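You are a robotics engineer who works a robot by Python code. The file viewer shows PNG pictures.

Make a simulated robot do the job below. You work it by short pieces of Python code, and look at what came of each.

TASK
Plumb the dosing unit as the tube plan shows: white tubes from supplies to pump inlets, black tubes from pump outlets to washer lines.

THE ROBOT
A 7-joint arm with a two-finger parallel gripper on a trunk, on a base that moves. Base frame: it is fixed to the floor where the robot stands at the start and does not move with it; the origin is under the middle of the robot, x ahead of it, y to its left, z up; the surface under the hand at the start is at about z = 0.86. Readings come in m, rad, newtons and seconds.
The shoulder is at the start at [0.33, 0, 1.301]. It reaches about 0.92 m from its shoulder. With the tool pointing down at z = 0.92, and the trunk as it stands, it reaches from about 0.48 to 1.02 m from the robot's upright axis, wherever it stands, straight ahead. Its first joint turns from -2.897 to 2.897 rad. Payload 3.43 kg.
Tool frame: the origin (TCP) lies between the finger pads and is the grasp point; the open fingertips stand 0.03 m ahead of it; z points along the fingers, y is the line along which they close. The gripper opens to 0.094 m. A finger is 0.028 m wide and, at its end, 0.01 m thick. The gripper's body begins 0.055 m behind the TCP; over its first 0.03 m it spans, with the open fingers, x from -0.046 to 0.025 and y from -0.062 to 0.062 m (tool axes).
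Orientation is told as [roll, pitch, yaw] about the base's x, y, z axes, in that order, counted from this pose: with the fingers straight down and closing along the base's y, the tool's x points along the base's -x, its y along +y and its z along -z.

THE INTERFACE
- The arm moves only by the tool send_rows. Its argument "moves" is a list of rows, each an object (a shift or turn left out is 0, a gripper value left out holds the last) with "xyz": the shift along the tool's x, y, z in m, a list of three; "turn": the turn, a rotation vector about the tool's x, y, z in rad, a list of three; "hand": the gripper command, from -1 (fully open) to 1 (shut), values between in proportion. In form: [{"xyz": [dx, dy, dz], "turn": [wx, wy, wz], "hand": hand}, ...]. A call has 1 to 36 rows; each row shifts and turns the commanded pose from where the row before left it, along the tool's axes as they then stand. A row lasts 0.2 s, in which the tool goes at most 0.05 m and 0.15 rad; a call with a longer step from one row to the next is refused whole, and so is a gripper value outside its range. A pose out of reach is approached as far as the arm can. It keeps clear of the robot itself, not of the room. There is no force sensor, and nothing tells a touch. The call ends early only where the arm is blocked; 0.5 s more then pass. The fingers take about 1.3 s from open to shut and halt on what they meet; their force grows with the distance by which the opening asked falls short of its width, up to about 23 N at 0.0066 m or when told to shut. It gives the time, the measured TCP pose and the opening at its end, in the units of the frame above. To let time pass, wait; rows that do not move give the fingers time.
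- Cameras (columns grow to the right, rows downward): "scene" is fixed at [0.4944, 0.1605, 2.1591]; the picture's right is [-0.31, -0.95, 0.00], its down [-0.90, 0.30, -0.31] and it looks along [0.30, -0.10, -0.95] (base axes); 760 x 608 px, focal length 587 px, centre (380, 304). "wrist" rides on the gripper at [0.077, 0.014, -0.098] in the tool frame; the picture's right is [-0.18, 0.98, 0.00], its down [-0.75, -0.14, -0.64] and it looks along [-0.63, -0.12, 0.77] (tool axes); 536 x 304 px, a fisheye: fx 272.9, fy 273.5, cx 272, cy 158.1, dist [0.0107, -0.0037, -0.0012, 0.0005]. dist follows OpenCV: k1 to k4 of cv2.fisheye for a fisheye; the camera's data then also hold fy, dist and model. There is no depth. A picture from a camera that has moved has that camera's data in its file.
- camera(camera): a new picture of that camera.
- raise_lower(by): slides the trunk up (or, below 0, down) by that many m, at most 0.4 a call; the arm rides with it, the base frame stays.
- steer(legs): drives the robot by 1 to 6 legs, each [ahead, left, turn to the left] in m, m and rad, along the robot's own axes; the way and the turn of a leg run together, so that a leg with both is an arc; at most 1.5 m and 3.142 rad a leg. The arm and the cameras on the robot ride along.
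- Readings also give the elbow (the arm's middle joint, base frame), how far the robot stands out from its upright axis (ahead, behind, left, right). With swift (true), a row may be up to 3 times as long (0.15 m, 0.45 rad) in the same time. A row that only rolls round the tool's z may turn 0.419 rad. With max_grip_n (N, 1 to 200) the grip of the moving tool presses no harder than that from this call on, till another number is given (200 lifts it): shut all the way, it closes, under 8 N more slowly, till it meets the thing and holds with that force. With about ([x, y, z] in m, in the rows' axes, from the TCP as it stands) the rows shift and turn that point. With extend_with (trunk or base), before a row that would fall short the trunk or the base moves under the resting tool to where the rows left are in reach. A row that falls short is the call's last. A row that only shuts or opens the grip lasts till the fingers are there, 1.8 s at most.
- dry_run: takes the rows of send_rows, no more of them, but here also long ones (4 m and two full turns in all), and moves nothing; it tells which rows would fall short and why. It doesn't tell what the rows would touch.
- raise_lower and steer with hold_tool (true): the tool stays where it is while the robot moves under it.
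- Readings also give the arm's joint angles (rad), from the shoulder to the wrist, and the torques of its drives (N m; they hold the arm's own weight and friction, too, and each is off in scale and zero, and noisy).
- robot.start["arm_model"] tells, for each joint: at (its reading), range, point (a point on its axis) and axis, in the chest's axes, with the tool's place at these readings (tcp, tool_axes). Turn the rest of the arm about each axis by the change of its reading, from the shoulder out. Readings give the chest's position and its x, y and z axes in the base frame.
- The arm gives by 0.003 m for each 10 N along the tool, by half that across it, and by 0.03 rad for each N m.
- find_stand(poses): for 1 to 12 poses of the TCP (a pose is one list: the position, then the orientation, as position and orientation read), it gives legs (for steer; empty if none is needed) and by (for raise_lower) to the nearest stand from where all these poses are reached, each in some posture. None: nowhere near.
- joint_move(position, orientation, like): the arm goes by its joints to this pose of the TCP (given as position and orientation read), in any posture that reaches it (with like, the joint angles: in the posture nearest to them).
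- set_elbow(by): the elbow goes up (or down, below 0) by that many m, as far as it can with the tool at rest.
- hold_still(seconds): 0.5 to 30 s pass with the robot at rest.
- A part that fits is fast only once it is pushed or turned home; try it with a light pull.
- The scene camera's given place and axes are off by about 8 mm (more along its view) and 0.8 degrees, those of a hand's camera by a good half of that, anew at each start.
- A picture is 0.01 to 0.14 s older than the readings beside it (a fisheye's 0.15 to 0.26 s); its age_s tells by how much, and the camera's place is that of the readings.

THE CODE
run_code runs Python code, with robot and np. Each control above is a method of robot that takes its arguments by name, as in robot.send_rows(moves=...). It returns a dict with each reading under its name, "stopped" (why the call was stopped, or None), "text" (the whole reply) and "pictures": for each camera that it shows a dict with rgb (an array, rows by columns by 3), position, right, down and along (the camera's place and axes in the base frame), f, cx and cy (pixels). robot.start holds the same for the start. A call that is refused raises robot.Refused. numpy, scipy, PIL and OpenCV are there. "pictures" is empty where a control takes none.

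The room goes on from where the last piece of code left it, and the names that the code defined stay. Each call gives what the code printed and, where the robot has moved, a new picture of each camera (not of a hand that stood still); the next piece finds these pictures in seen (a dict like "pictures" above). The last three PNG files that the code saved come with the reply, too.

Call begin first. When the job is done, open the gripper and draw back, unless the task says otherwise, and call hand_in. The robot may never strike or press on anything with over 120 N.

Request:
begin()

```text
The code runs in /workdir/runs/start0.
time_s: 0.0
position: [0.5636, -0.3332, 1.2453]
orientation: [0.0, 0.0, 0.0]
opening: 0.0938
joint angles: [0.028, 1.581, 1.093, 2.238, 1.251, 1.934, 0.813]
joint torques: [-1.49, 17.16, -8.08, -0.76, 0.99, -0.17, 0.11]
elbow: [0.6986, -0.0416, 1.3215]
trunk travel left (down, up): [-0.496, 0.114]
robot x, y, heading: [-0.003, -0.0018, 0.004]
stands out: [0.771, 0.45, 0.313, 0.395]
chest position: [0.3305, 0.0003, 1.3015]
chest axes: [[1.0, 0.0, -0.0002], [0.0, 1.0, 0.0], [0.0002, 0.0, 1.0]]
at 0 s; pictures: scene, wrist
```

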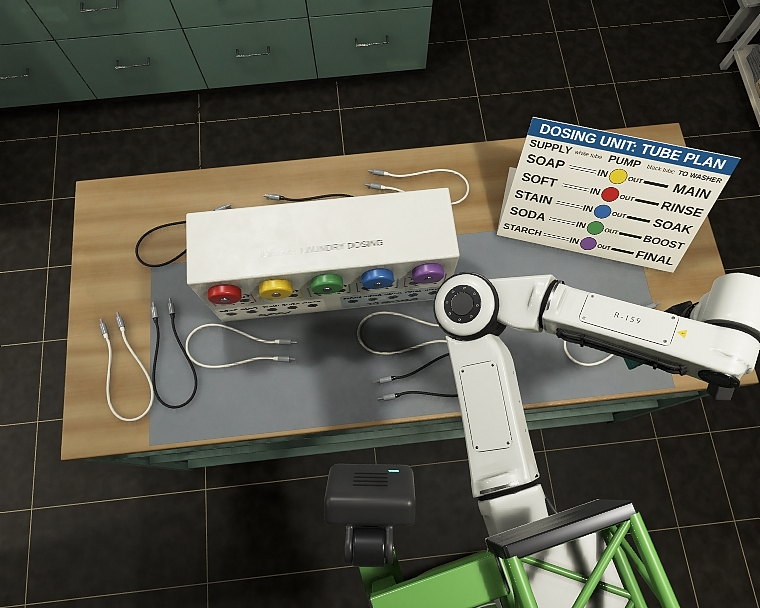

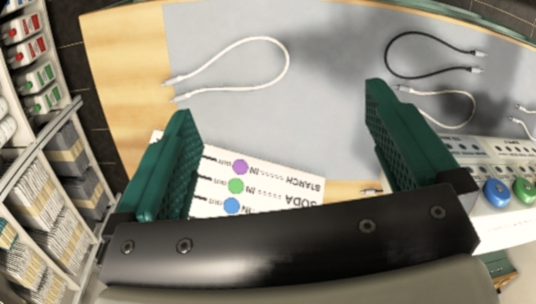

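```python
import numpy as np, cv2, time
from PIL import Image
s=robot.start
for k,v in s.items():
    if k!='pictures': print(k, v)
for c,p in s['pictures'].items():
    print(c,{k:v for k,v in p.items() if k!='rgb'})
def crop(rgb,x0,y0,x1,y1,sc,name):
    im=Image.fromarray(rgb[y0:y1,x0:x1]).resize((int((x1-x0)*sc),int((y1-y0)*sc)),Image.LANCZOS); im.save(name)
r=s['pictures']['scene']['rgb']
crop(r,170,160,480,340,4,'a.png')
crop(r,490,100,760,290,4,'b.png')
```

```text
stopped None
text time_s: 0.0
position: [0.5636, -0.3332, 1.2453]
orientation: [0.0, 0.0, 0.0]
opening: 0.0938
joint angles: [0.028, 1.581, 1.093, 2.238, 1.251, 1.934, 0.813]
joint torques: [-1.49, 17.16, -8.08, -0.76, 0.99, -0.17, 0.11]
elbow: [0.6986, -0.0416, 1.3215]
trunk travel left (down, up): [-0.496, 0.114]
robot x, y, heading: [-0.003, -0.0018, 0.004]
stands out: [0.771, 0.45, 0.313, 0.395]
chest position: [0.3305, 0.0003, 1.3015]
chest axes: [[1.0, 0.0, -0.0002], [0.0, 1.0, 0.0], [0.0002, 0.0, 1.0]]
time_s 0.0
position [0.5636, -0.3332, 1.2453]
orientation [0.0, 0.0, 0.0]
opening 0.0938
joint angles [0.028, 1.581, 1.093, 2.238, 1.251, 1.934, 0.813]
joint torques [-1.49, 17.16, -8.08, -0.76, 0.99, -0.17, 0.11]
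elbow [0.6986, -0.0416, 1.3215]
trunk travel left (down, up) [-0.496, 0.114]
robot x, y, heading [-0.003, -0.0018, 0.004]
stands out [0.771, 0.45, 0.313, 0.395]
chest position [0.3305, 0.0003, 1.3015]
chest axes [[1.0, 0.0, -0.0002], [0.0, 1.0, 0.0], [0.0002, 0.0, 1.0]]
arm_model {'at': [0.02827, 1.58092, 1.09223, 2.23821, 1.25192, 1.93417, 0.81332], 'range': [[-2.86234, 2.86234], [-1.15192, 2.16421], [-2.56563, 2.56563], [0.03491, 2.56563], [-2.86234, 2.86234], [-2.00713, 2.00713], [-3.00197, 3.00197]], 'point': [[-0.0003, 0.0, 0.1003], [-0.0003, 0.0, 0.0003], [0.111, -0.0031, 0.0014], [0.3695, -0.0437, 0.0214], [0.3306, -0.1367, 0.0698], [0.2339, -0.333, 0.1493], [0.234, -0.333, 0.0793]], 'axis': [[0.0002, 0.0, -1.0], [-0.0282, -0.9996, 0.0], [0.9995, -0.0282, 0.0102], [-0.0039, -0.4606, -0.8876], [-0.6421, -0.6793, 0.3553], [0.7268, -0.6869, 0.0001], [0.0001, -0.0001, -1.0]], 'slides': [False, False, False, False, False, False, False], 'tcp': [0.234, -0.333, -0.0557], 'tool_axes': [[-1.0, -0.0003, -0.0001], [-0.0003, 1.0, -0.0001], [0.0001, -0.0001, -1.0]]}
scene {'position': array([0.4944, 0.1605, 2.1591]), 'right': array([-0.312 , -0.9501,  0.    ]), 'down': array([-0.903 ,  0.2965, -0.311 ]), 'along': array([ 0.2954, -0.097 , -0.9504]), 'f': 587.1, 'cx': 380.0, 'cy': 304.0, 'age_s': 0.028}
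wrist {'position': array([ 0.4871, -0.3182,  1.3427]), 'right': array([ 1.823e-01,  9.833e-01, -9.000e-04]), 'down': array([ 0.7531, -0.139 ,  0.643 ]), 'along': array([ 0.6321, -0.1179, -0.7659]), 'f': 272.9, 'cx': 272.0, 'cy': 158.1, 'fy': 273.5, 'dist': array([ 0.0107, -0.0037, -0.0012,  0.0005]), 'model': 'fisheye', 'age_s': 0.162}
at 0 s; pictures: a.png, b.png
```

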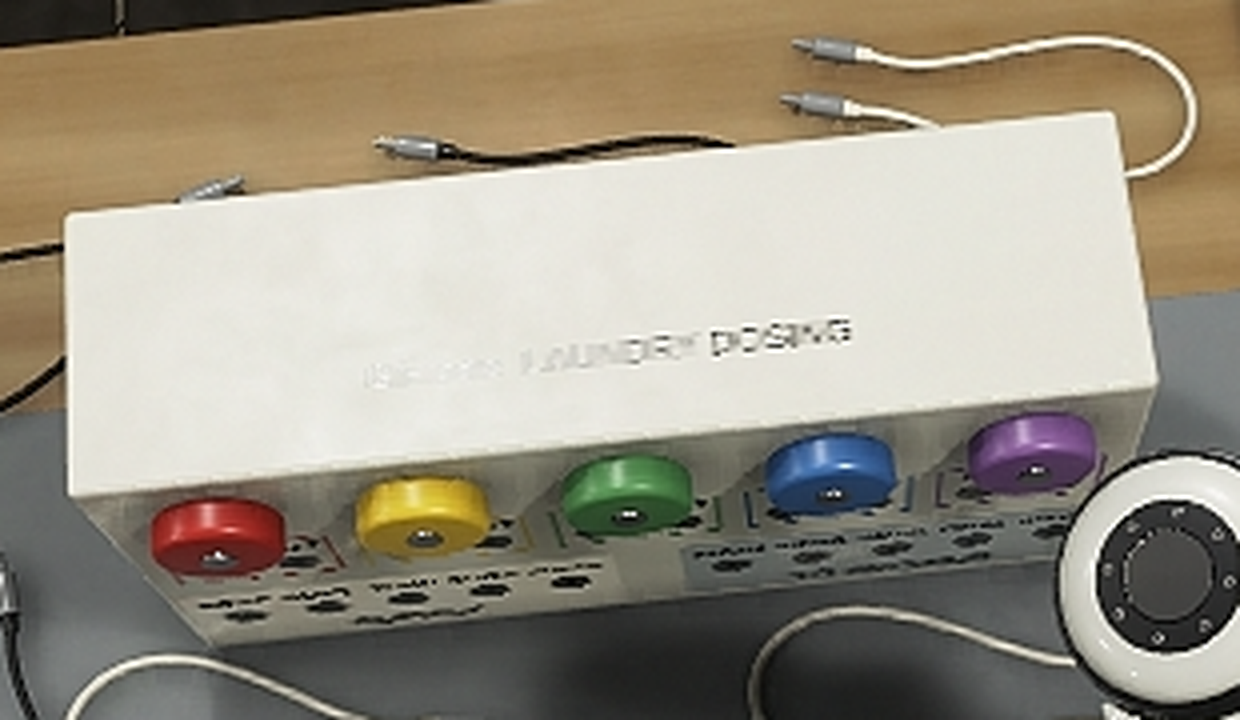

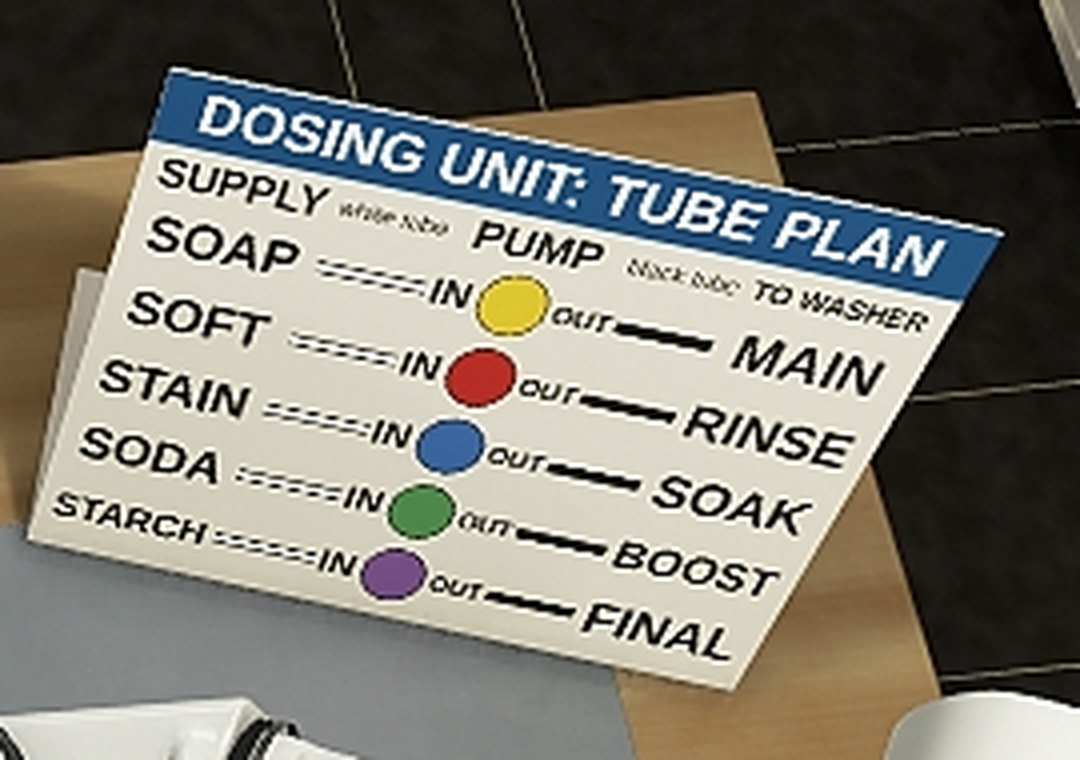

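```python
from scipy.spatial.transform import Rotation as Rot
R0=np.array([[-1,0,0],[0,1,0],[0,0,-1.]])
def ori2R(o): return Rot.from_euler('xyz',o).as_matrix()@R0
def R2ori(R): return Rot.from_matrix(R@R0.T).as_euler('xyz')
def ray(p,u,v):
    if p.get('model')=='fisheye':
        K=np.array([[p['f'],0,p['cx']],[0,p['fy'],p['cy']],[0,0,1.]])
        x=(u-p['cx'])/p['f']; y=(v-p['cy'])/p['fy']
        td=np.hypot(x,y); th=td; k=p['dist']
        for _ in range(10):
            th=td/(1+k[0]*th**2+k[1]*th**4+k[2]*th**6+k[3]*th**8)
        d=np.array([x/max(td,1e-9)*np.sin(th),y/max(td,1e-9)*np.sin(th),np.cos(th)])
    else:
        d=np.array([(u-p['cx'])/p['f'],(v-p['cy'])/p['f'],1.])
    w=d[0]*np.array(p['right'])+d[1]*np.array(p['down'])+d[2]*np.array(p['along'])
    return np.array(p['position']),w/np.linalg.norm(w)
def onz(p,u,v,z):
    o,d=ray(p,u,v); return o+d*(z-o[2])/d[2]
def proj(p,X):
    X=np.atleast_2d(X)-np.array(p['position'])
    c=np.stack([X@np.array(p['right']),X@np.array(p['down']),X@np.array(p['along'])],1)
    if p.get('model')=='fisheye':
        r=np.hypot(c[:,0],c[:,1]); th=np.arctan2(r,c[:,2]); k=p['dist']
        td=th*(1+k[0]*th**2+k[1]*th**4+k[2]*th**6+k[3]*th**8)
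        uv=np.stack([p['cx']+p['f']*td*c[:,0]/np.maximum(r,1e-12),p['cy']+p['fy']*td*c[:,1]/np.maximum(r,1e-12)],1)
    else:
        uv=np.stack([p['cx']+p['f']*c[:,0]/c[:,2],p['cy']+p['f']*c[:,1]/c[:,2]],1)
    return uv
np.set_printoptions(precision=4,suppress=True,linewidth=160)
P=s['pictures']['scene']
for n,(u,v) in dict(tFL=(61,459),tBL=(76,182),tBR=(679,124),tFR=(758,384),boxFLbot=(223,321),matFL=(150,444),w1a=(102,323),w1b=(120,318),b1a=(153,310),b1b=(171,306),w2a=(285,342),w2b=(283,358),b2a=(386,379),b2b=(390,396),w3a=(378,172),w3b=(375,186),b3=(273,197),b4=(223,207),planBL=(497,235),planBR=(673,272)).items():
    print(n,onz(P,u,v,0.865))
for z in (1.05,1.1,1.15):
    print(z,[onz(P,u,v,z) for u,v in [(188,284),(459,255),(186,214),(448,188)]])
```

```text
tFL [0.7783 0.7841 0.865 ]
tBL [1.4361 0.6475 0.865 ]
tBR [ 1.12   -0.8562  0.865 ]
tFR [ 0.4572 -0.7107  0.865 ]
boxFLbot [0.9701 0.3839 0.865 ]
matFL [0.7499 0.5974 0.865 ]
w1a [1.0521 0.6489 0.865 ]
w1b [1.0511 0.6075 0.865 ]
b1a [1.0465 0.5315 0.865 ]
b1b [1.0431 0.49   0.865 ]
w2a [0.8777 0.2617 0.865 ]
w2b [0.8432 0.2758 0.865 ]
b2a [0.7256 0.0705 0.865 ]
b2b [0.6868 0.0741 0.865 ]
w3a [ 1.2285 -0.0753  0.865 ]
w3b [ 1.1933 -0.0559  0.865 ]
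b3 [1.2428 0.1925 0.865 ]
b4 [1.2545 0.3161 0.865 ]
planBL [ 0.975  -0.2943  0.865 ]
planBR [ 0.7563 -0.6537  0.865 ]
1.05 [array([0.9997, 0.4008, 1.05  ]), array([ 0.8889, -0.1389,  1.05  ]), array([1.1541, 0.3712, 1.05  ]), array([ 1.0405, -0.1709,  1.05  ])]
1.1 [array([0.9769, 0.39  , 1.1   ]), array([ 0.8711, -0.1254,  1.1   ]), array([1.1243, 0.3617, 1.1   ]), array([ 1.0159, -0.156 ,  1.1   ])]
1.15 [array([0.9542, 0.3791, 1.15  ]), array([ 0.8533, -0.1119,  1.15  ]), array([1.0946, 0.3522, 1.15  ]), array([ 0.9912, -0.141 ,  1.15  ])]
at 0 s; pictures: none, as the robot has not moved
```

```python
import pickle
ST={'last':s,'hand':-1.0}
def upd(r):
    ST['last']=r; return r
def pose():
    r=ST['last']; return np.array(r['position']),ori2R(r['orientation'])
def mkR(a,psi,roll=0.0):
    # a: forward tilt (rad), psi: heading, roll: about the horizontal heading axis
    return Rot.from_euler('z',psi).as_matrix()@Rot.from_euler('x',roll).as_matrix()@Rot.from_euler('y',-a).as_matrix()@R0
def rows_to(p0,Ra,p1,Rb,v=0.03,w=0.1,hand=None):
    rv=Rot.from_matrix(Ra.T@Rb).as_rotvec()
    n=int(max(1,np.ceil(np.linalg.norm(p1-p0)/v-1e-9),np.ceil(np.linalg.norm(rv)/w-1e-9)))
    rows=[];Rc=Ra.copy();d=(p1-p0)/n
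    for i in range(n):
        row={'xyz':(Rc.T@d).tolist(),'turn':(rv/n).tolist()}
        if hand is not None: row['hand']=hand
        rows.append(row); Rc=Rc@Rot.from_rotvec(rv/n).as_matrix()
    return rows
def path_rows(wps,v=0.03,w=0.1):
    p,R=pose();rows=[]
    for (p1,R1) in wps:
        p1=np.array(p1,float); R1=R if R1 is None else R1
        rows+=rows_to(p,R,p1,R1,v,w); p,R=p1,R1
    return rows
def show(r=None):
    r=r or ST['last']
    print('t',r['time_s'],'pos',r['position'],'ori',r['orientation'],'open',r['opening'],'stop',r['stopped'],'\n  q',r['joint angles'],'elbow',r['elbow'],'tau',r['joint torques'])
def go(wps,v=0.03,w=0.1,**kw):
    rows=path_rows(wps,v,w)
    for i in range(0,len(rows),36):
        r=upd(robot.send_rows(moves=rows[i:i+36],**kw))
        if r['stopped']: print('STOPPED',r['stopped']); return r
    return r
YB=-0.2025
rows=path_rows([([0.66,-0.05,1.2],mkR(0.3,YB)),([0.72,0.17,1.10],mkR(0.75,YB))])
d=robot.dry_run(moves=rows); print(d['text'])
print([onz(P,u,v,0.0) for u,v in [(0,108),(425,70),(720,70),(755,130)]])
```

```text
would fall short: row 6, 7, 8, 9, 10, 11, 12, 13, 14, 15, 16, 17, 18, 19, 20 (row 6: the arm would meet the robot's body; short by 0.012 m and 0.017 rad; another posture of the arm reaches the last pose; with extend_with the robot looks for a place from which the rows are in reach)
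[array([2.5317, 1.229 , 0.    ]), array([ 2.1439, -0.5919,  0.    ]), array([ 1.7344, -1.8391,  0.    ]), array([ 1.4095, -1.8313,  0.    ])]
at 0 s; pictures: scene, wrist
```

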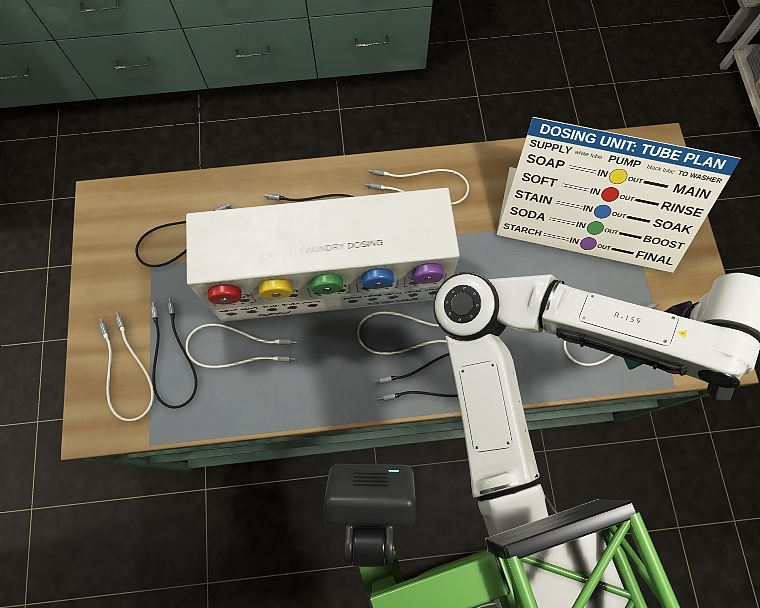

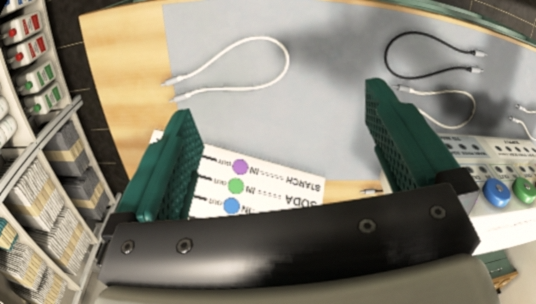

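```python
AM=s['arm_model']
Q0=np.array(AM['at']);QR=np.array(AM['range']);PT=np.array(AM['point']);AX=np.array(AM['axis']);AX/=np.linalg.norm(AX,axis=1)[:,None]
T0=np.array(AM['tcp']);TA=np.array(AM['tool_axes']).T
def fk(q,chest=None):
    R=np.eye(3);t=np.zeros(3);pts=[];axs=[]
    for i in range(7):
        pts.append(R@PT[i]+t);axs.append(R@AX[i])
        Ri=Rot.from_rotvec(AX[i]*(q[i]-Q0[i])).as_matrix()
        t=R@(PT[i]-Ri@PT[i])+t;R=R@Ri
    p=R@T0+t;Rt=R@TA;pts=np.array(pts);axs=np.array(axs)
    if chest is None: chest=(np.array(ST['last']['chest position']),np.array(ST['last']['chest axes']).T)
    c,C=chest
    return c+C@p,C@Rt,pts@C.T+c,axs@C.T
p,R,pts,axs=fk(np.zeros(7));print(p,R,pts,axs,sep='\n')
for wps in ([([0.72,-0.2,1.12],mkR(0.2,YB)),([0.74,0.17,1.07],mkR(0.75,YB))],
            [([0.70,-0.25,1.08],mkR(0.0,YB)),([0.74,0.17,1.05],mkR(0.6,YB))],
            [([0.70,-0.25,1.08],mkR(0.0,YB)),([0.74,0.17,1.05],mkR(0.0,YB))]):
    d=robot.dry_run(moves=path_rows(wps)); print(d['text'])
print(d.keys())
```

```text
[ 0.3302 -0.0643  0.3967]
[[-1.     -0.     -0.0002]
 [-0.      1.     -0.0001]
 [ 0.0002 -0.0001 -1.    ]]
[[ 0.3302  0.0003  1.4018]
 [ 0.3302  0.0003  1.3018]
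 [ 0.3302  0.0003  1.1905]
 [ 0.3677  0.0004  0.9307]
 [ 0.3302  0.0004  0.8254]
 [ 0.3301 -0.0642  0.6017]
 [ 0.3302 -0.0643  0.5317]]
[[-0.      0.     -1.    ]
 [ 0.0001 -1.      0.    ]
 [-0.0001 -0.     -1.    ]
 [ 0.0001 -1.     -0.    ]
 [-0.      0.     -1.    ]
 [ 0.     -1.      0.    ]
 [-0.0002 -0.0001 -1.    ]]
would fall short: row 14, 15, 16, 17, 18, 19 (row 14: joint 4, 6 at its end (1 is at the shoulder); short by 0.02 m and 0.035 rad; another posture of the arm reaches the last pose; with extend_with the robot looks for a place from which the rows are in reach)
every row is in reach
every row is in reach
dict_keys(['stopped', 'text', 'every row is in reach', 'pictures'])
at 0 s; pictures: scene, wrist
```

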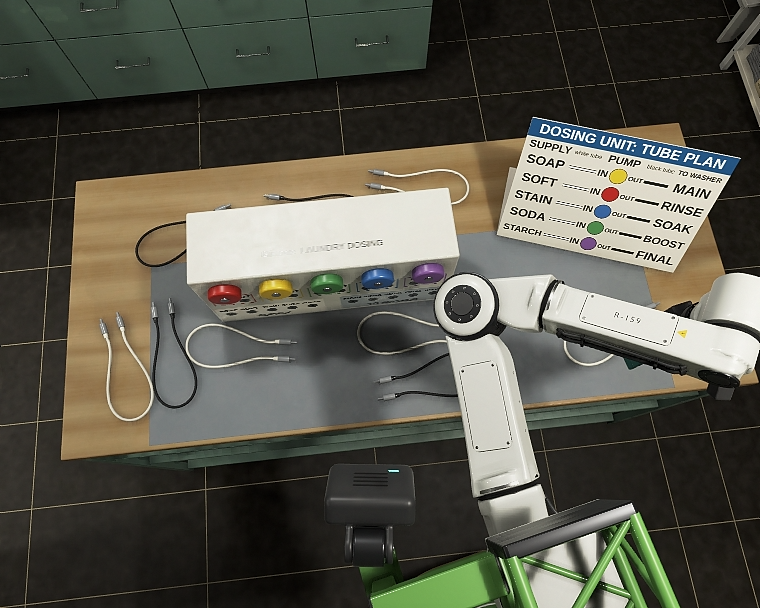

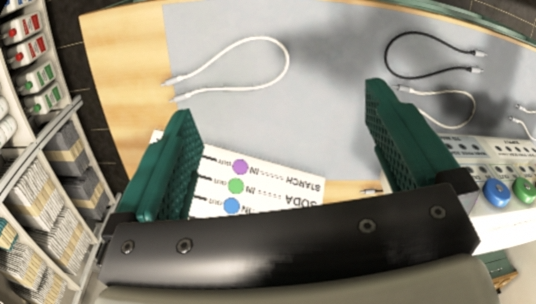

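```python
r=go([([0.70,-0.25,1.08],mkR(0.0,YB)),([0.74,0.17,1.05],mkR(0.6,YB))]); show()
print(r.keys(), r['pictures'].keys())
p,R,pts,axs=fk(r['joint angles']);print(p,R2ori(R))
```

```text
t 5.6 pos [0.7406, 0.1706, 1.0492] ori [-0.001, -0.6, -0.199] open 0.0938 stop None 
  q [-1.695, 0.962, 1.639, 2.438, 2.295, 1.438, 2.714] elbow [0.3301, 0.3051, 1.0852] tau [-1.47, 12.89, -6.98, 5.57, 1.29, -0.65, 0.06]
dict_keys(['stopped', 'text', 'time_s', 'position', 'orientation', 'opening', 'joint angles', 'joint torques', 'elbow', "joints allow a turn about the tool's z of", 'trunk travel left (down, up)', 'robot x, y, heading', 'stands out', 'chest position', 'chest axes', 'pictures']) dict_keys([])
[0.7397 0.1716 1.0491] [-0.0012 -0.5998 -0.2001]
at 6 s; pictures: scene, wrist
```

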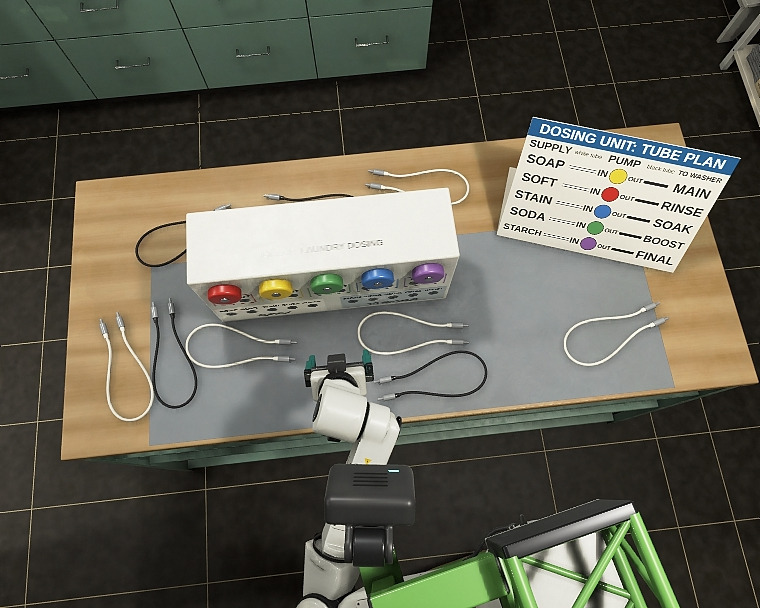

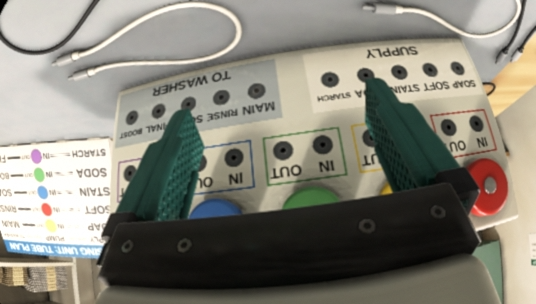

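```python
VIEWS=[]
def snap(cam='wrist',wait=0.5):
    if wait: upd(robot.hold_still(seconds=wait))
    r=robot.camera(camera=cam); p=dict(r['pictures'][cam])
    if 'position' in r: upd(r)
    p['tcp'],p['R']=pose(); p['q']=ST['last']['joint angles']; p['open']=ST['last']['opening']
    VIEWS.append(p); p['id']=len(VIEWS)-1
    return p
def up(p,name,sc=3):
    Image.fromarray(p['rgb'][::-1,::-1]).resize((536*sc,304*sc),Image.BICUBIC).save(name)
nB=np.array([np.cos(YB),np.sin(YB),0]);lB=np.array([-np.sin(YB),np.cos(YB),0]);Z=np.array([0,0,1.])
r=robot.camera(camera='wrist');print(r['text'])
v0=snap();up(v0,'a.png')
c=np.array([0.74,0.17,1.05])
go([(c+lB*0.13+nB*0.03,mkR(0.6,YB))]);show();v1=snap();up(v1,'b.png')
go([(c-lB*0.14+nB*0.03,mkR(0.6,YB))]);show();v2=snap();up(v2,'c.png')
```

```text
taken
t 7.7 pos [0.7962, 0.2912, 1.0509] ori [-0.002, -0.598, -0.207] open 0.0938 stop None 
  q [-1.618, 1.07, 1.461, 2.059, 2.061, 1.295, 3.004] elbow [0.3517, 0.3294, 1.1303] tau [-1.97, 16.53, -8.49, 5.01, 1.18, -0.77, 0.08]
t 10.7 pos [0.7401, 0.0275, 1.0499] ori [-0.001, -0.602, -0.205] open 0.0938 stop None 
  q [-1.356, 0.688, 1.651, 2.559, 2.639, 1.773, 2.522] elbow [0.4162, 0.2199, 1.0129] tau [-1.13, 9.94, -4.6, 5.92, 1.24, -0.74, 0.07]
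at 11 s; pictures: scene, wrist, a.png, b.png, c.png
```

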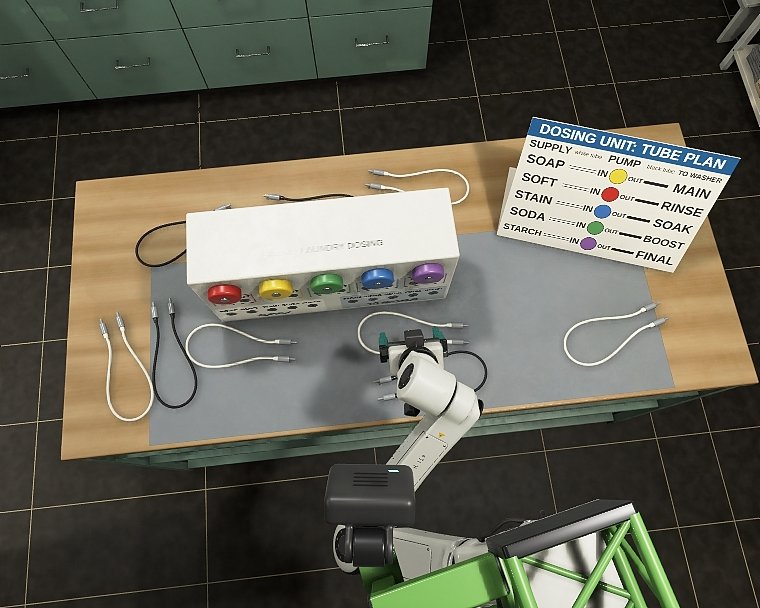

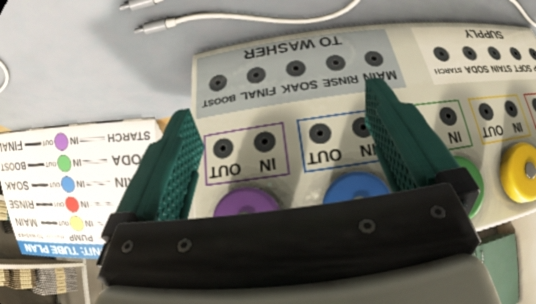

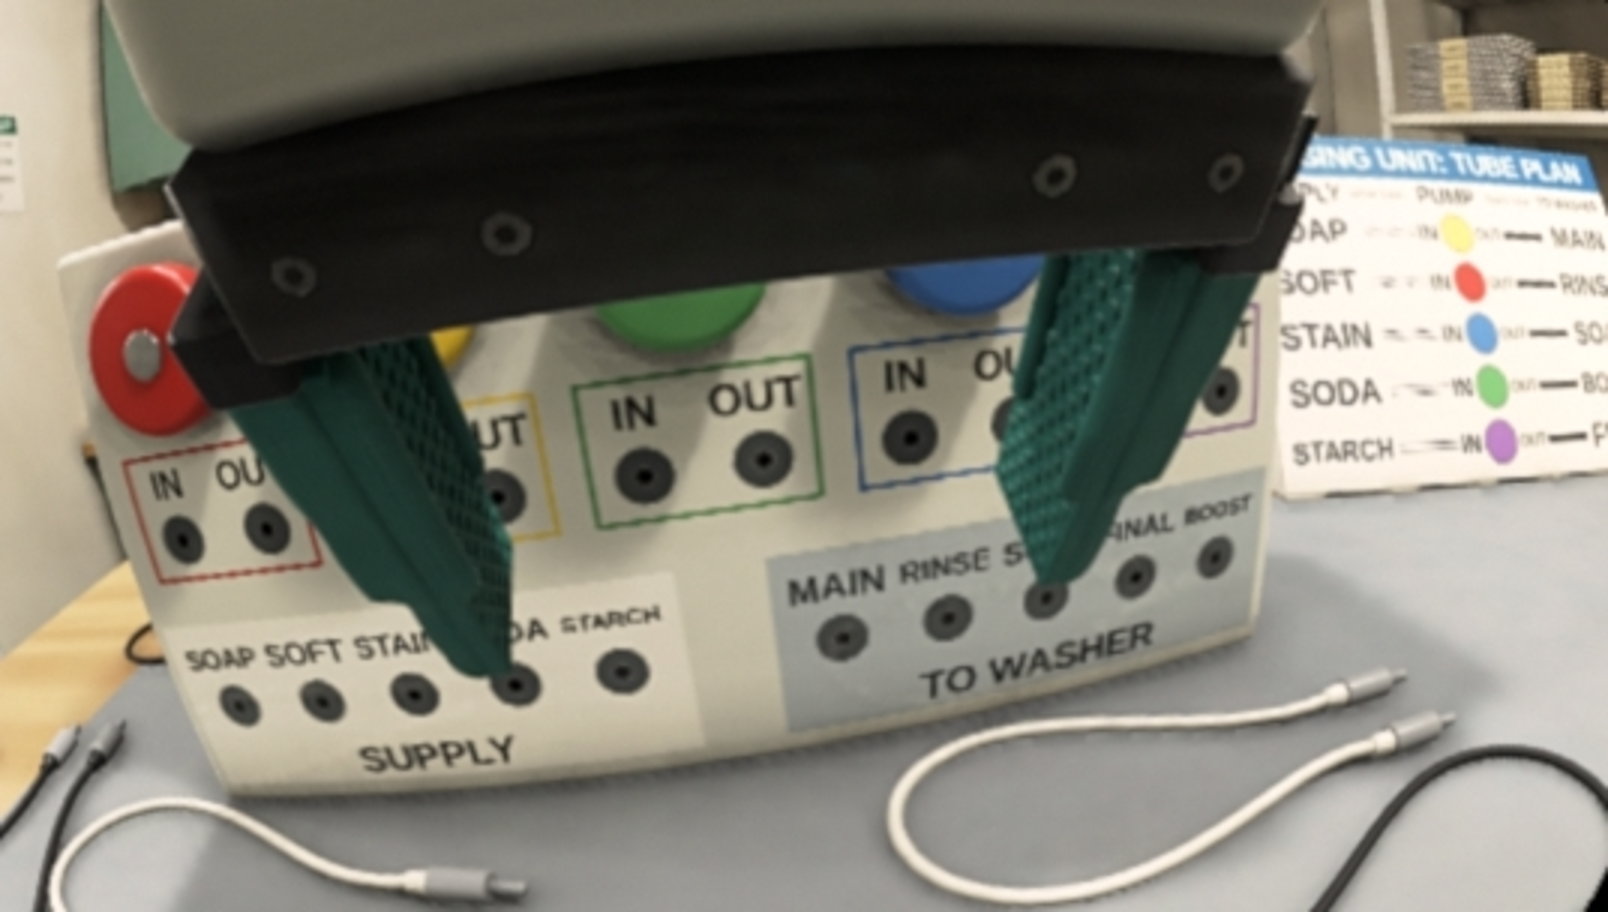

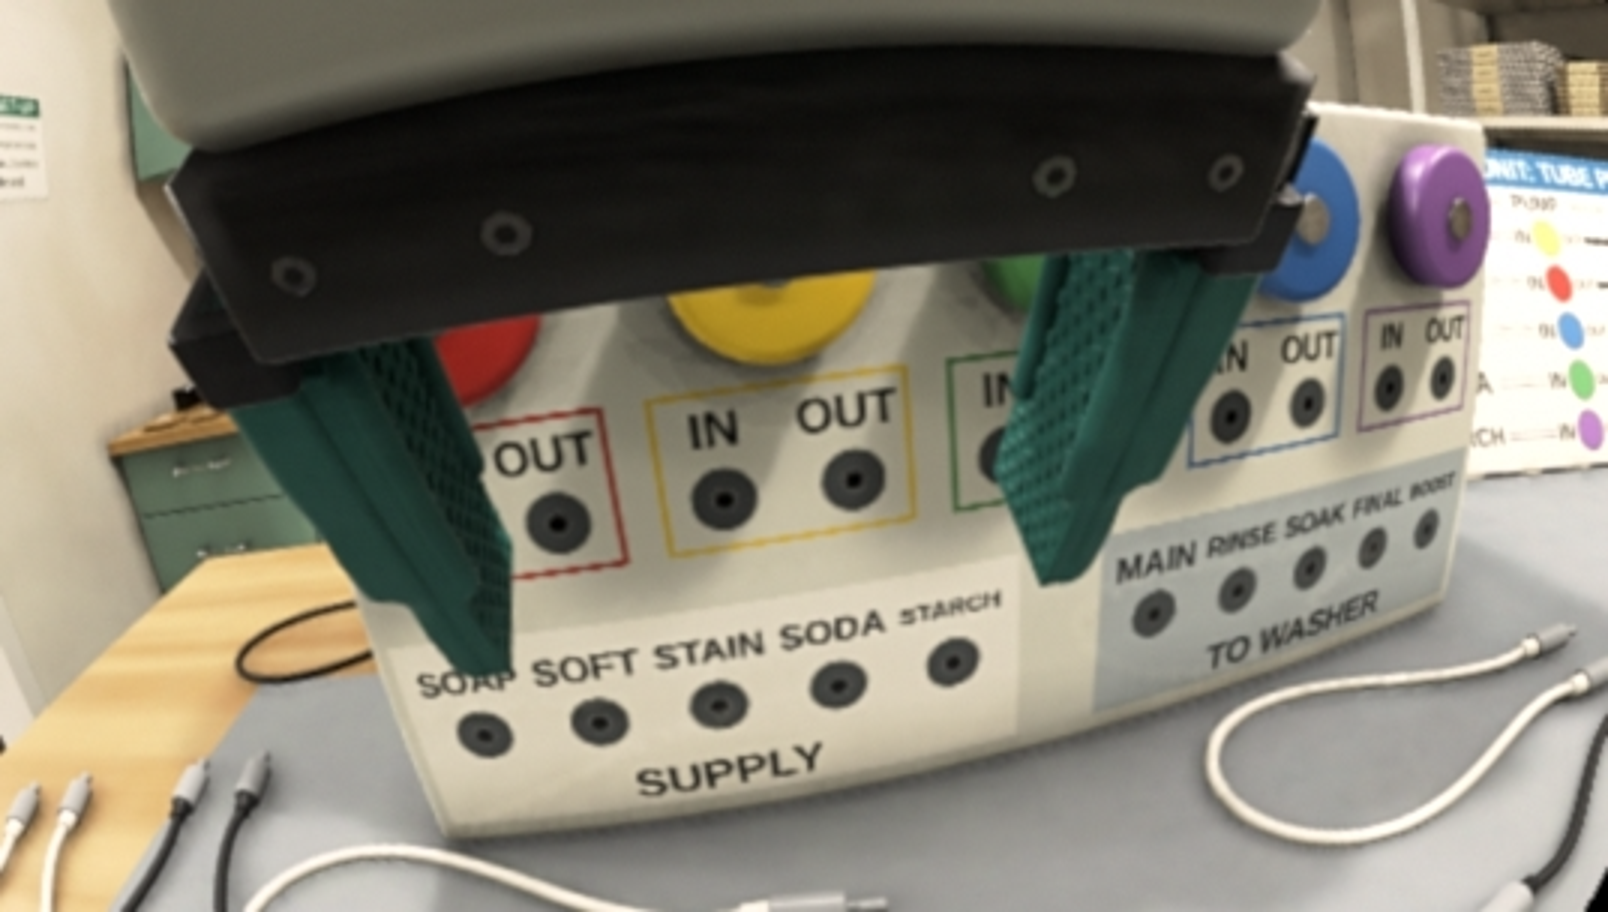

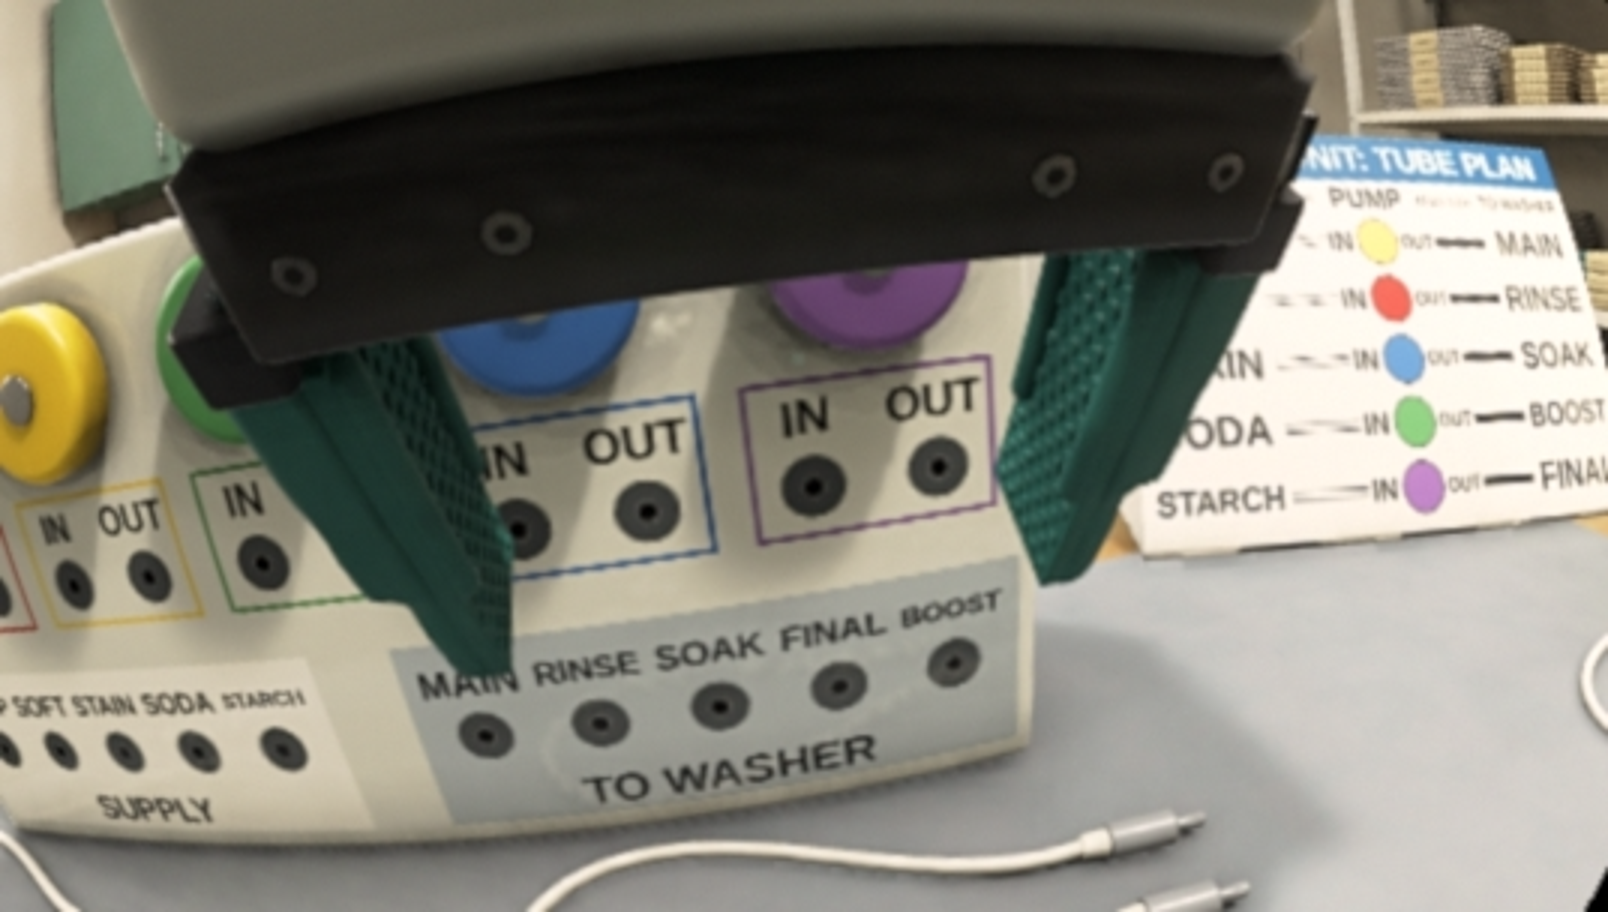

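```python
from scipy.optimize import least_squares
def ik(p,R,q0,chest=None,wq=0.002):
    q0=np.array(q0,float)
    def f(q):
        pp,RR,_,_=fk(q,chest)
        return np.r_[pp-p,0.3*Rot.from_matrix(RR@R.T).as_rotvec(),wq*(q-q0)]
    r=least_squares(f,np.clip(q0,QR[:,0]+.01,QR[:,1]-.01),bounds=(QR[:,0],QR[:,1]))
    return r.x,np.linalg.norm(r.fun[:6])
r=upd(robot.raise_lower(by=0.10));show();print(r['text'])
for p,R in [([0.70,-0.1,1.2],mkR(0.7,YB)),([0.93,0.35,0.94],mkR(0.7,YB)),([0.84,-0.1,0.94],mkR(0.7,YB)),([0.88,0.13,1.02],mkR(0.7,YB)),([0.87,0.27,0.88],mkR(0.7,-1.8)),([0.70,0.07,0.88],mkR(0.7,1.5)),([1.04,0.62,0.88],mkR(0.7,-0.1))]:
    q,e=ik(np.array(p),R,[-0.3,0.4,0,1.5,0,-1,0]);print(q,round(e,4),fk(q)[2][3])
```

```text
t 13.1 pos [0.7405, 0.0263, 1.1496] ori [-0.001, -0.602, -0.205] open 0.0938 stop None 
  q [-1.36, 0.682, 1.653, 2.557, 2.642, 1.772, 2.527] elbow [0.415, 0.2212, 1.111] tau [-1.03, 9.77, -5.17, 6.38, 1.06, -0.6, 0.07]
time_s: 13.1
position: [0.7405, 0.0263, 1.1496]
orientation: [-0.001, -0.602, -0.205]
opening: 0.0938
joint angles: [-1.36, 0.682, 1.653, 2.557, 2.642, 1.772, 2.527]
joint torques: [-1.03, 9.77, -5.17, 6.38, 1.06, -0.6, 0.07]
elbow: [0.415, 0.2212, 1.111]
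trunk travel left (down, up): [-0.596, 0.014]
robot x, y, heading: [-0.003, -0.0018, 0.004]
stands out: [0.78, 0.45, 0.313, 0.341]
chest position: [0.3309, -0.0004, 1.4008]
chest axes: [[1.0, 0.0, -0.0001], [0.0, 1.0, -0.0001], [0.0001, 0.0001, 1.0]]
[-0.8502  0.7276  1.1283  2.537  -0.5636 -2.0071 -0.6828] 0.0001 [0.5268 0.1717 1.1347]
[-0.6707  0.7207 -0.2382  0.7027 -0.5073 -1.1039  1.243 ] 0.0001 [0.5383 0.1758 1.1463]
[-0.1392  0.0567  0.1708  1.8007 -0.1277 -1.166   0.1758] 0.0 [0.3888 0.0014 1.0327]
[-0.477   0.2798 -0.0146  1.7027 -0.426  -1.4228  0.6356] 0.0 [0.4533 0.0637 1.0548]
[-0.5093  1.1312 -2.0476  0.4013  1.547  -1.5404  2.8082] 0.0556 [0.6011 0.1888 1.2274]
[-0.1575 -0.0396  0.1856  1.8708  0.7191 -1.741  -1.3669] 0.0 [ 0.3535 -0.0037  1.0288]
[-0.7268  1.2112 -2.5656  0.3826  1.3463 -0.5753  1.8577] 0.196 [0.5683 0.2383 1.2409]
at 13 s; pictures: scene, wrist
```

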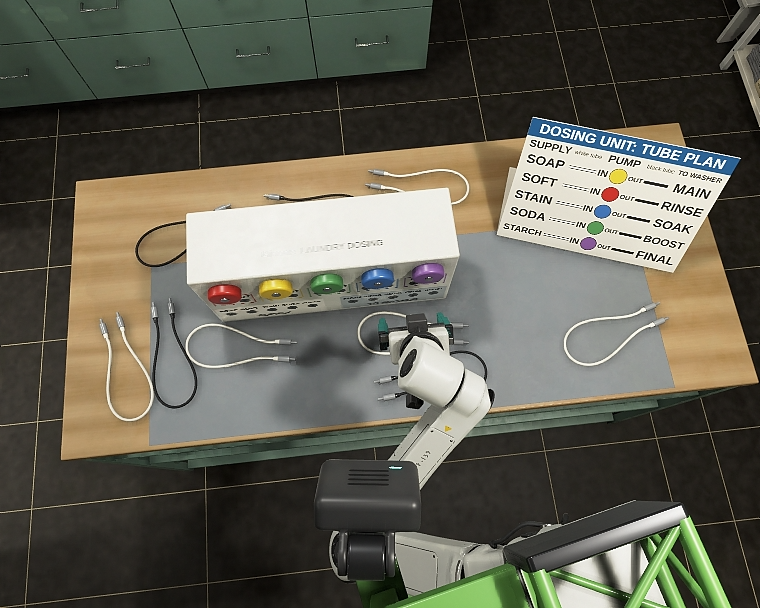

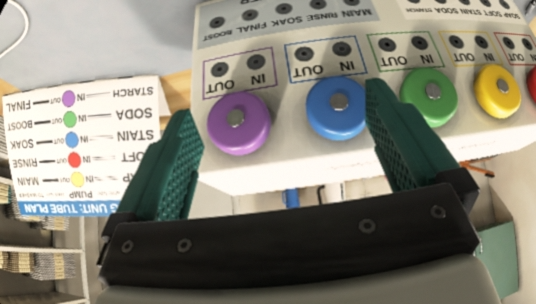

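```python
wps=[([0.76,-0.05,1.25],mkR(0.6,YB)),([0.90,-0.12,1.40],mkR(1.3,YB))]
print(robot.dry_run(moves=path_rows(wps))['text'])
q,e=ik(np.array([0.90,-0.12,1.40]),mkR(1.3,YB),[0,0.6,0,2,0,-1,0]);print(q,e,fk(q)[2][3])
```

```text
would fall short: row 3, 13 (row 3: joint 4, 6 at its end (1 is at the shoulder); short by 0.026 m and 0.0 rad; another posture of the arm reaches the last pose; with extend_with the robot looks for a place from which the rows are in reach)
[ 0.0277  0.7089  0.0178  2.1796 -0.1586 -1.5897  0.0292] 1.4437577490629771e-05 [ 0.6005 -0.0084  1.1438]
at 13 s; pictures: scene, wrist
```

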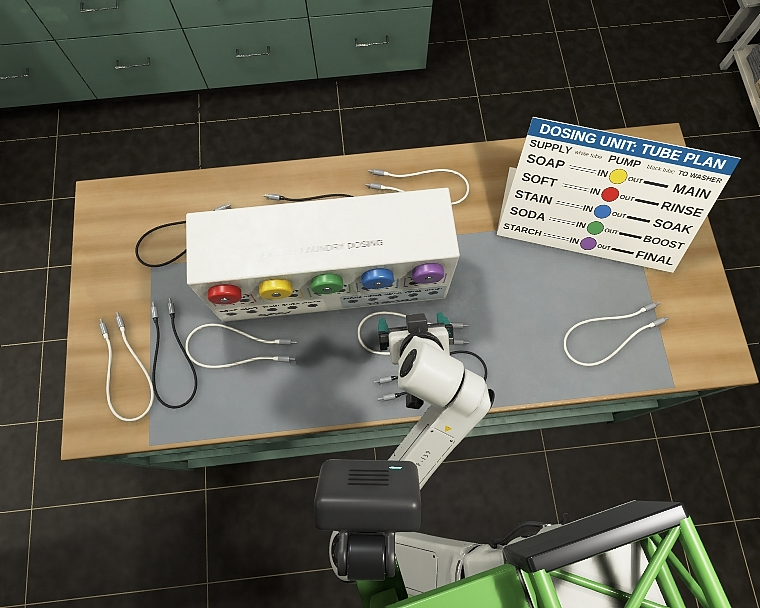

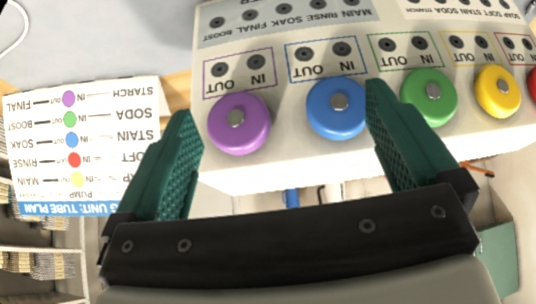

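```python
wps=[([0.81,0.03,1.23],mkR(0.85,YB)),([0.98,0.0,1.42],mkR(1.5,YB))]
d=robot.dry_run(moves=path_rows(wps));print(d['text'])
if d.get('every row is in reach') is not None or 'every row' in d['text']:
    go(wps);show()
    p,R=pose()
    q,e=ik(p,R,[0,0.6,0,2,0,-1,0]);print(q,e,fk(q)[2][3])
    qa=np.array(ST['last']['joint angles'])
    for t in np.linspace(0,1,9):
        pp,RR,pts,_=fk(qa*(1-t)+q*t);print(pp,pts[3],pts[5])
```

```text
would fall short: row 12, 13 (row 12: joint 5 at its end (1 is at the shoulder); short by 0.026 m and 0.07 rad; another posture of the arm reaches the last pose; with extend_with the robot looks for a place from which the rows are in reach)
at 13 s; pictures: scene, wrist
```

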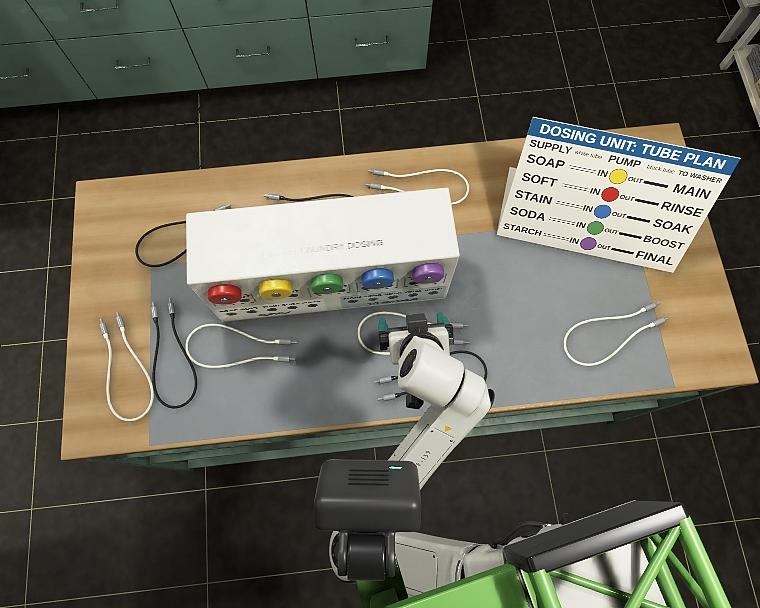

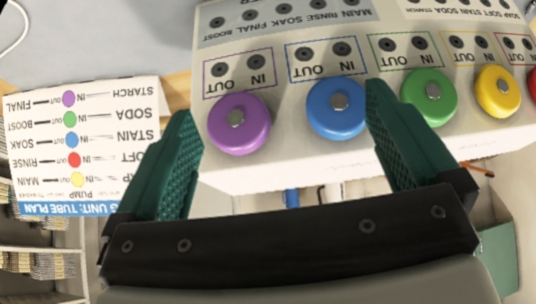

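```python
rows=path_rows(wps)[:11]
upd(robot.send_rows(moves=rows));show()
p,R=pose()
p1=np.array([0.95,-0.1,1.42]);R1=mkR(1.45,YB)
q,e=ik(p1,R1,[0,0.6,0,2,0,-1,0]);print(q,e,fk(q)[2][3])
qa=np.array(ST['last']['joint angles'])
for t in np.linspace(0,1,9):
    pp,RR,pts,_=fk(qa*(1-t)+q*t);print(pp,pts[3],pts[5])
try:
    upd(robot.joint_move(position=p1.tolist(),orientation=R2ori(R1).tolist(),like=q.tolist()));show()
except robot.Refused as e: print(e)
```

```text
t 15.7 pos [0.9402, 0.007, 1.3788] ori [0.002, -1.353, -0.208] open 0.0938 stop None 
  q [-0.895, 0.974, 1.189, 2.162, 2.852, 1.138, 2.412] elbow [0.5538, 0.2239, 1.2073] tau [-1.81, 17.0, -7.01, 5.05, 1.32, -1.06, 0.13]
[-0.0158  0.7256  0.0076  2.0313 -0.2191 -1.3145  0.0774] 9.029341517808492e-06 [0.6048 0.004  1.1488]
[0.9421 0.0075 1.3784] [0.5545 0.2236 1.2045] [0.7461 0.048  1.4228]
[ 0.9314 -0.0852  1.4245] [0.5736 0.1971 1.1988] [0.7697 0.0406 1.4311]
[ 0.8979 -0.1346  1.4974] [0.589  0.1694 1.1929] [0.7884 0.0264 1.4334]
[ 0.8694 -0.1282  1.5713] [0.6006 0.1411 1.1865] [0.7998 0.0062 1.433 ]
[ 0.8678 -0.0815  1.6162] [0.6085 0.1125 1.1798] [ 0.8028 -0.0172  1.4327]
[ 0.897  -0.0299  1.6131] [0.6127 0.0841 1.1726] [ 0.7972 -0.0394  1.4343]
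[ 0.9394 -0.0097  1.5642] [0.6134 0.0563 1.1651] [ 0.7846 -0.0559  1.438 ]
[ 0.9655 -0.0371  1.4906] [0.6107 0.0295 1.1571] [ 0.7679 -0.063   1.4423]
[ 0.95 -0.1   1.42] [0.6048 0.004  1.1488] [ 0.7507 -0.059   1.4446]
it found no way there; nothing moved
at 16 s; pictures: scene, wrist
```

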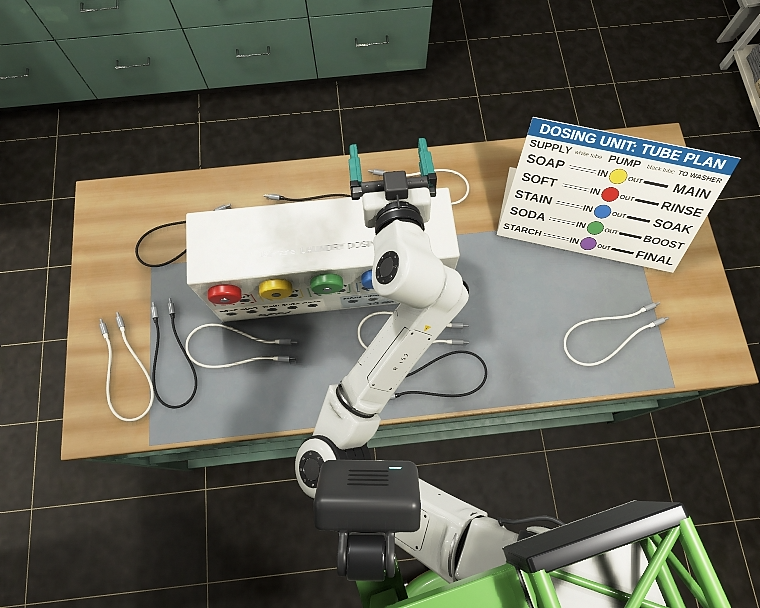

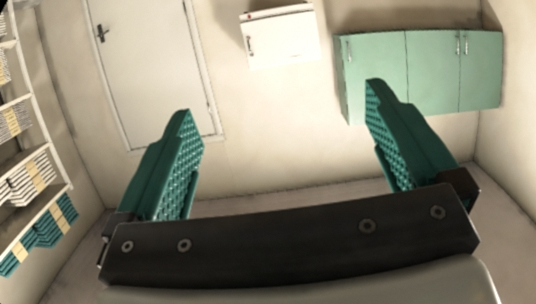

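```python
def jmove(q):
    pp,RR,_,_=fk(q)
    try:
        return upd(robot.joint_move(position=pp.tolist(),orientation=R2ori(RR).tolist(),like=list(map(float,q))))
    except robot.Refused as e:
        print('refused',e); return None
for t in (0.3,0.68,1.0):
    r=jmove(qa*(1-t)+q*t)
    if r is None: break
    show()
```

```text
refused it found no way there; nothing moved
at 16 s; pictures: scene, wrist
```

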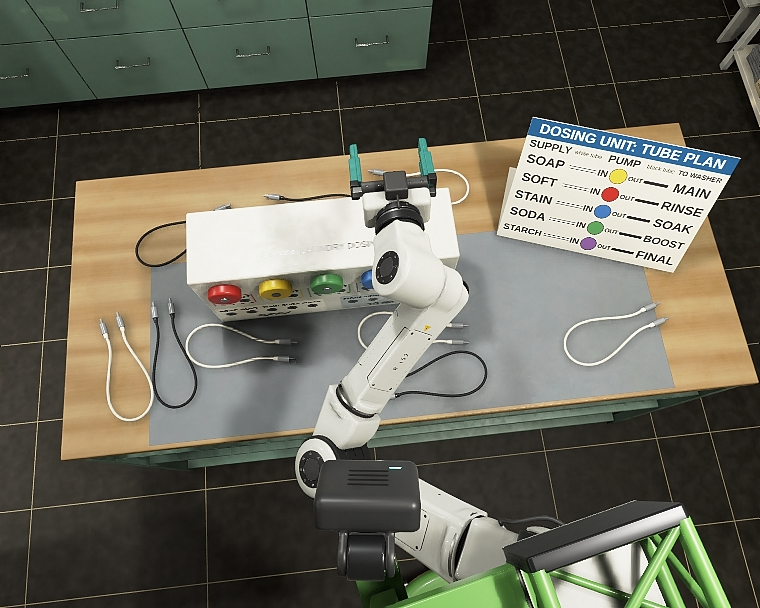

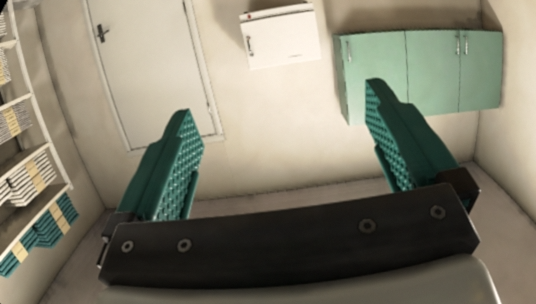

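```python
wps=[fk(qa*(1-t)+q*t)[:2] for t in (0.1,0.2,0.3)]
go(wps,v=0.04,w=0.12);show()
qa=np.array(ST['last']['joint angles'])
for t in (0.6,1.0):
    r=jmove(qa*(1-t)+q*t)
    if r is None: break
    show()
```

```text
t 19.7 pos [0.8873, -0.1396, 1.5279] ori [-2.058, -0.096, 0.579] open 0.0938 stop None 
  q [-0.545, 0.845, 0.717, 2.117, 1.918, 0.492, 1.78] elbow [0.5958, 0.1315, 1.1784] tau [-1.17, 19.53, -5.32, 4.84, 0.56, -1.16, 0.04]
refused it found no way there; nothing moved
at 20 s; pictures: scene, wrist
```

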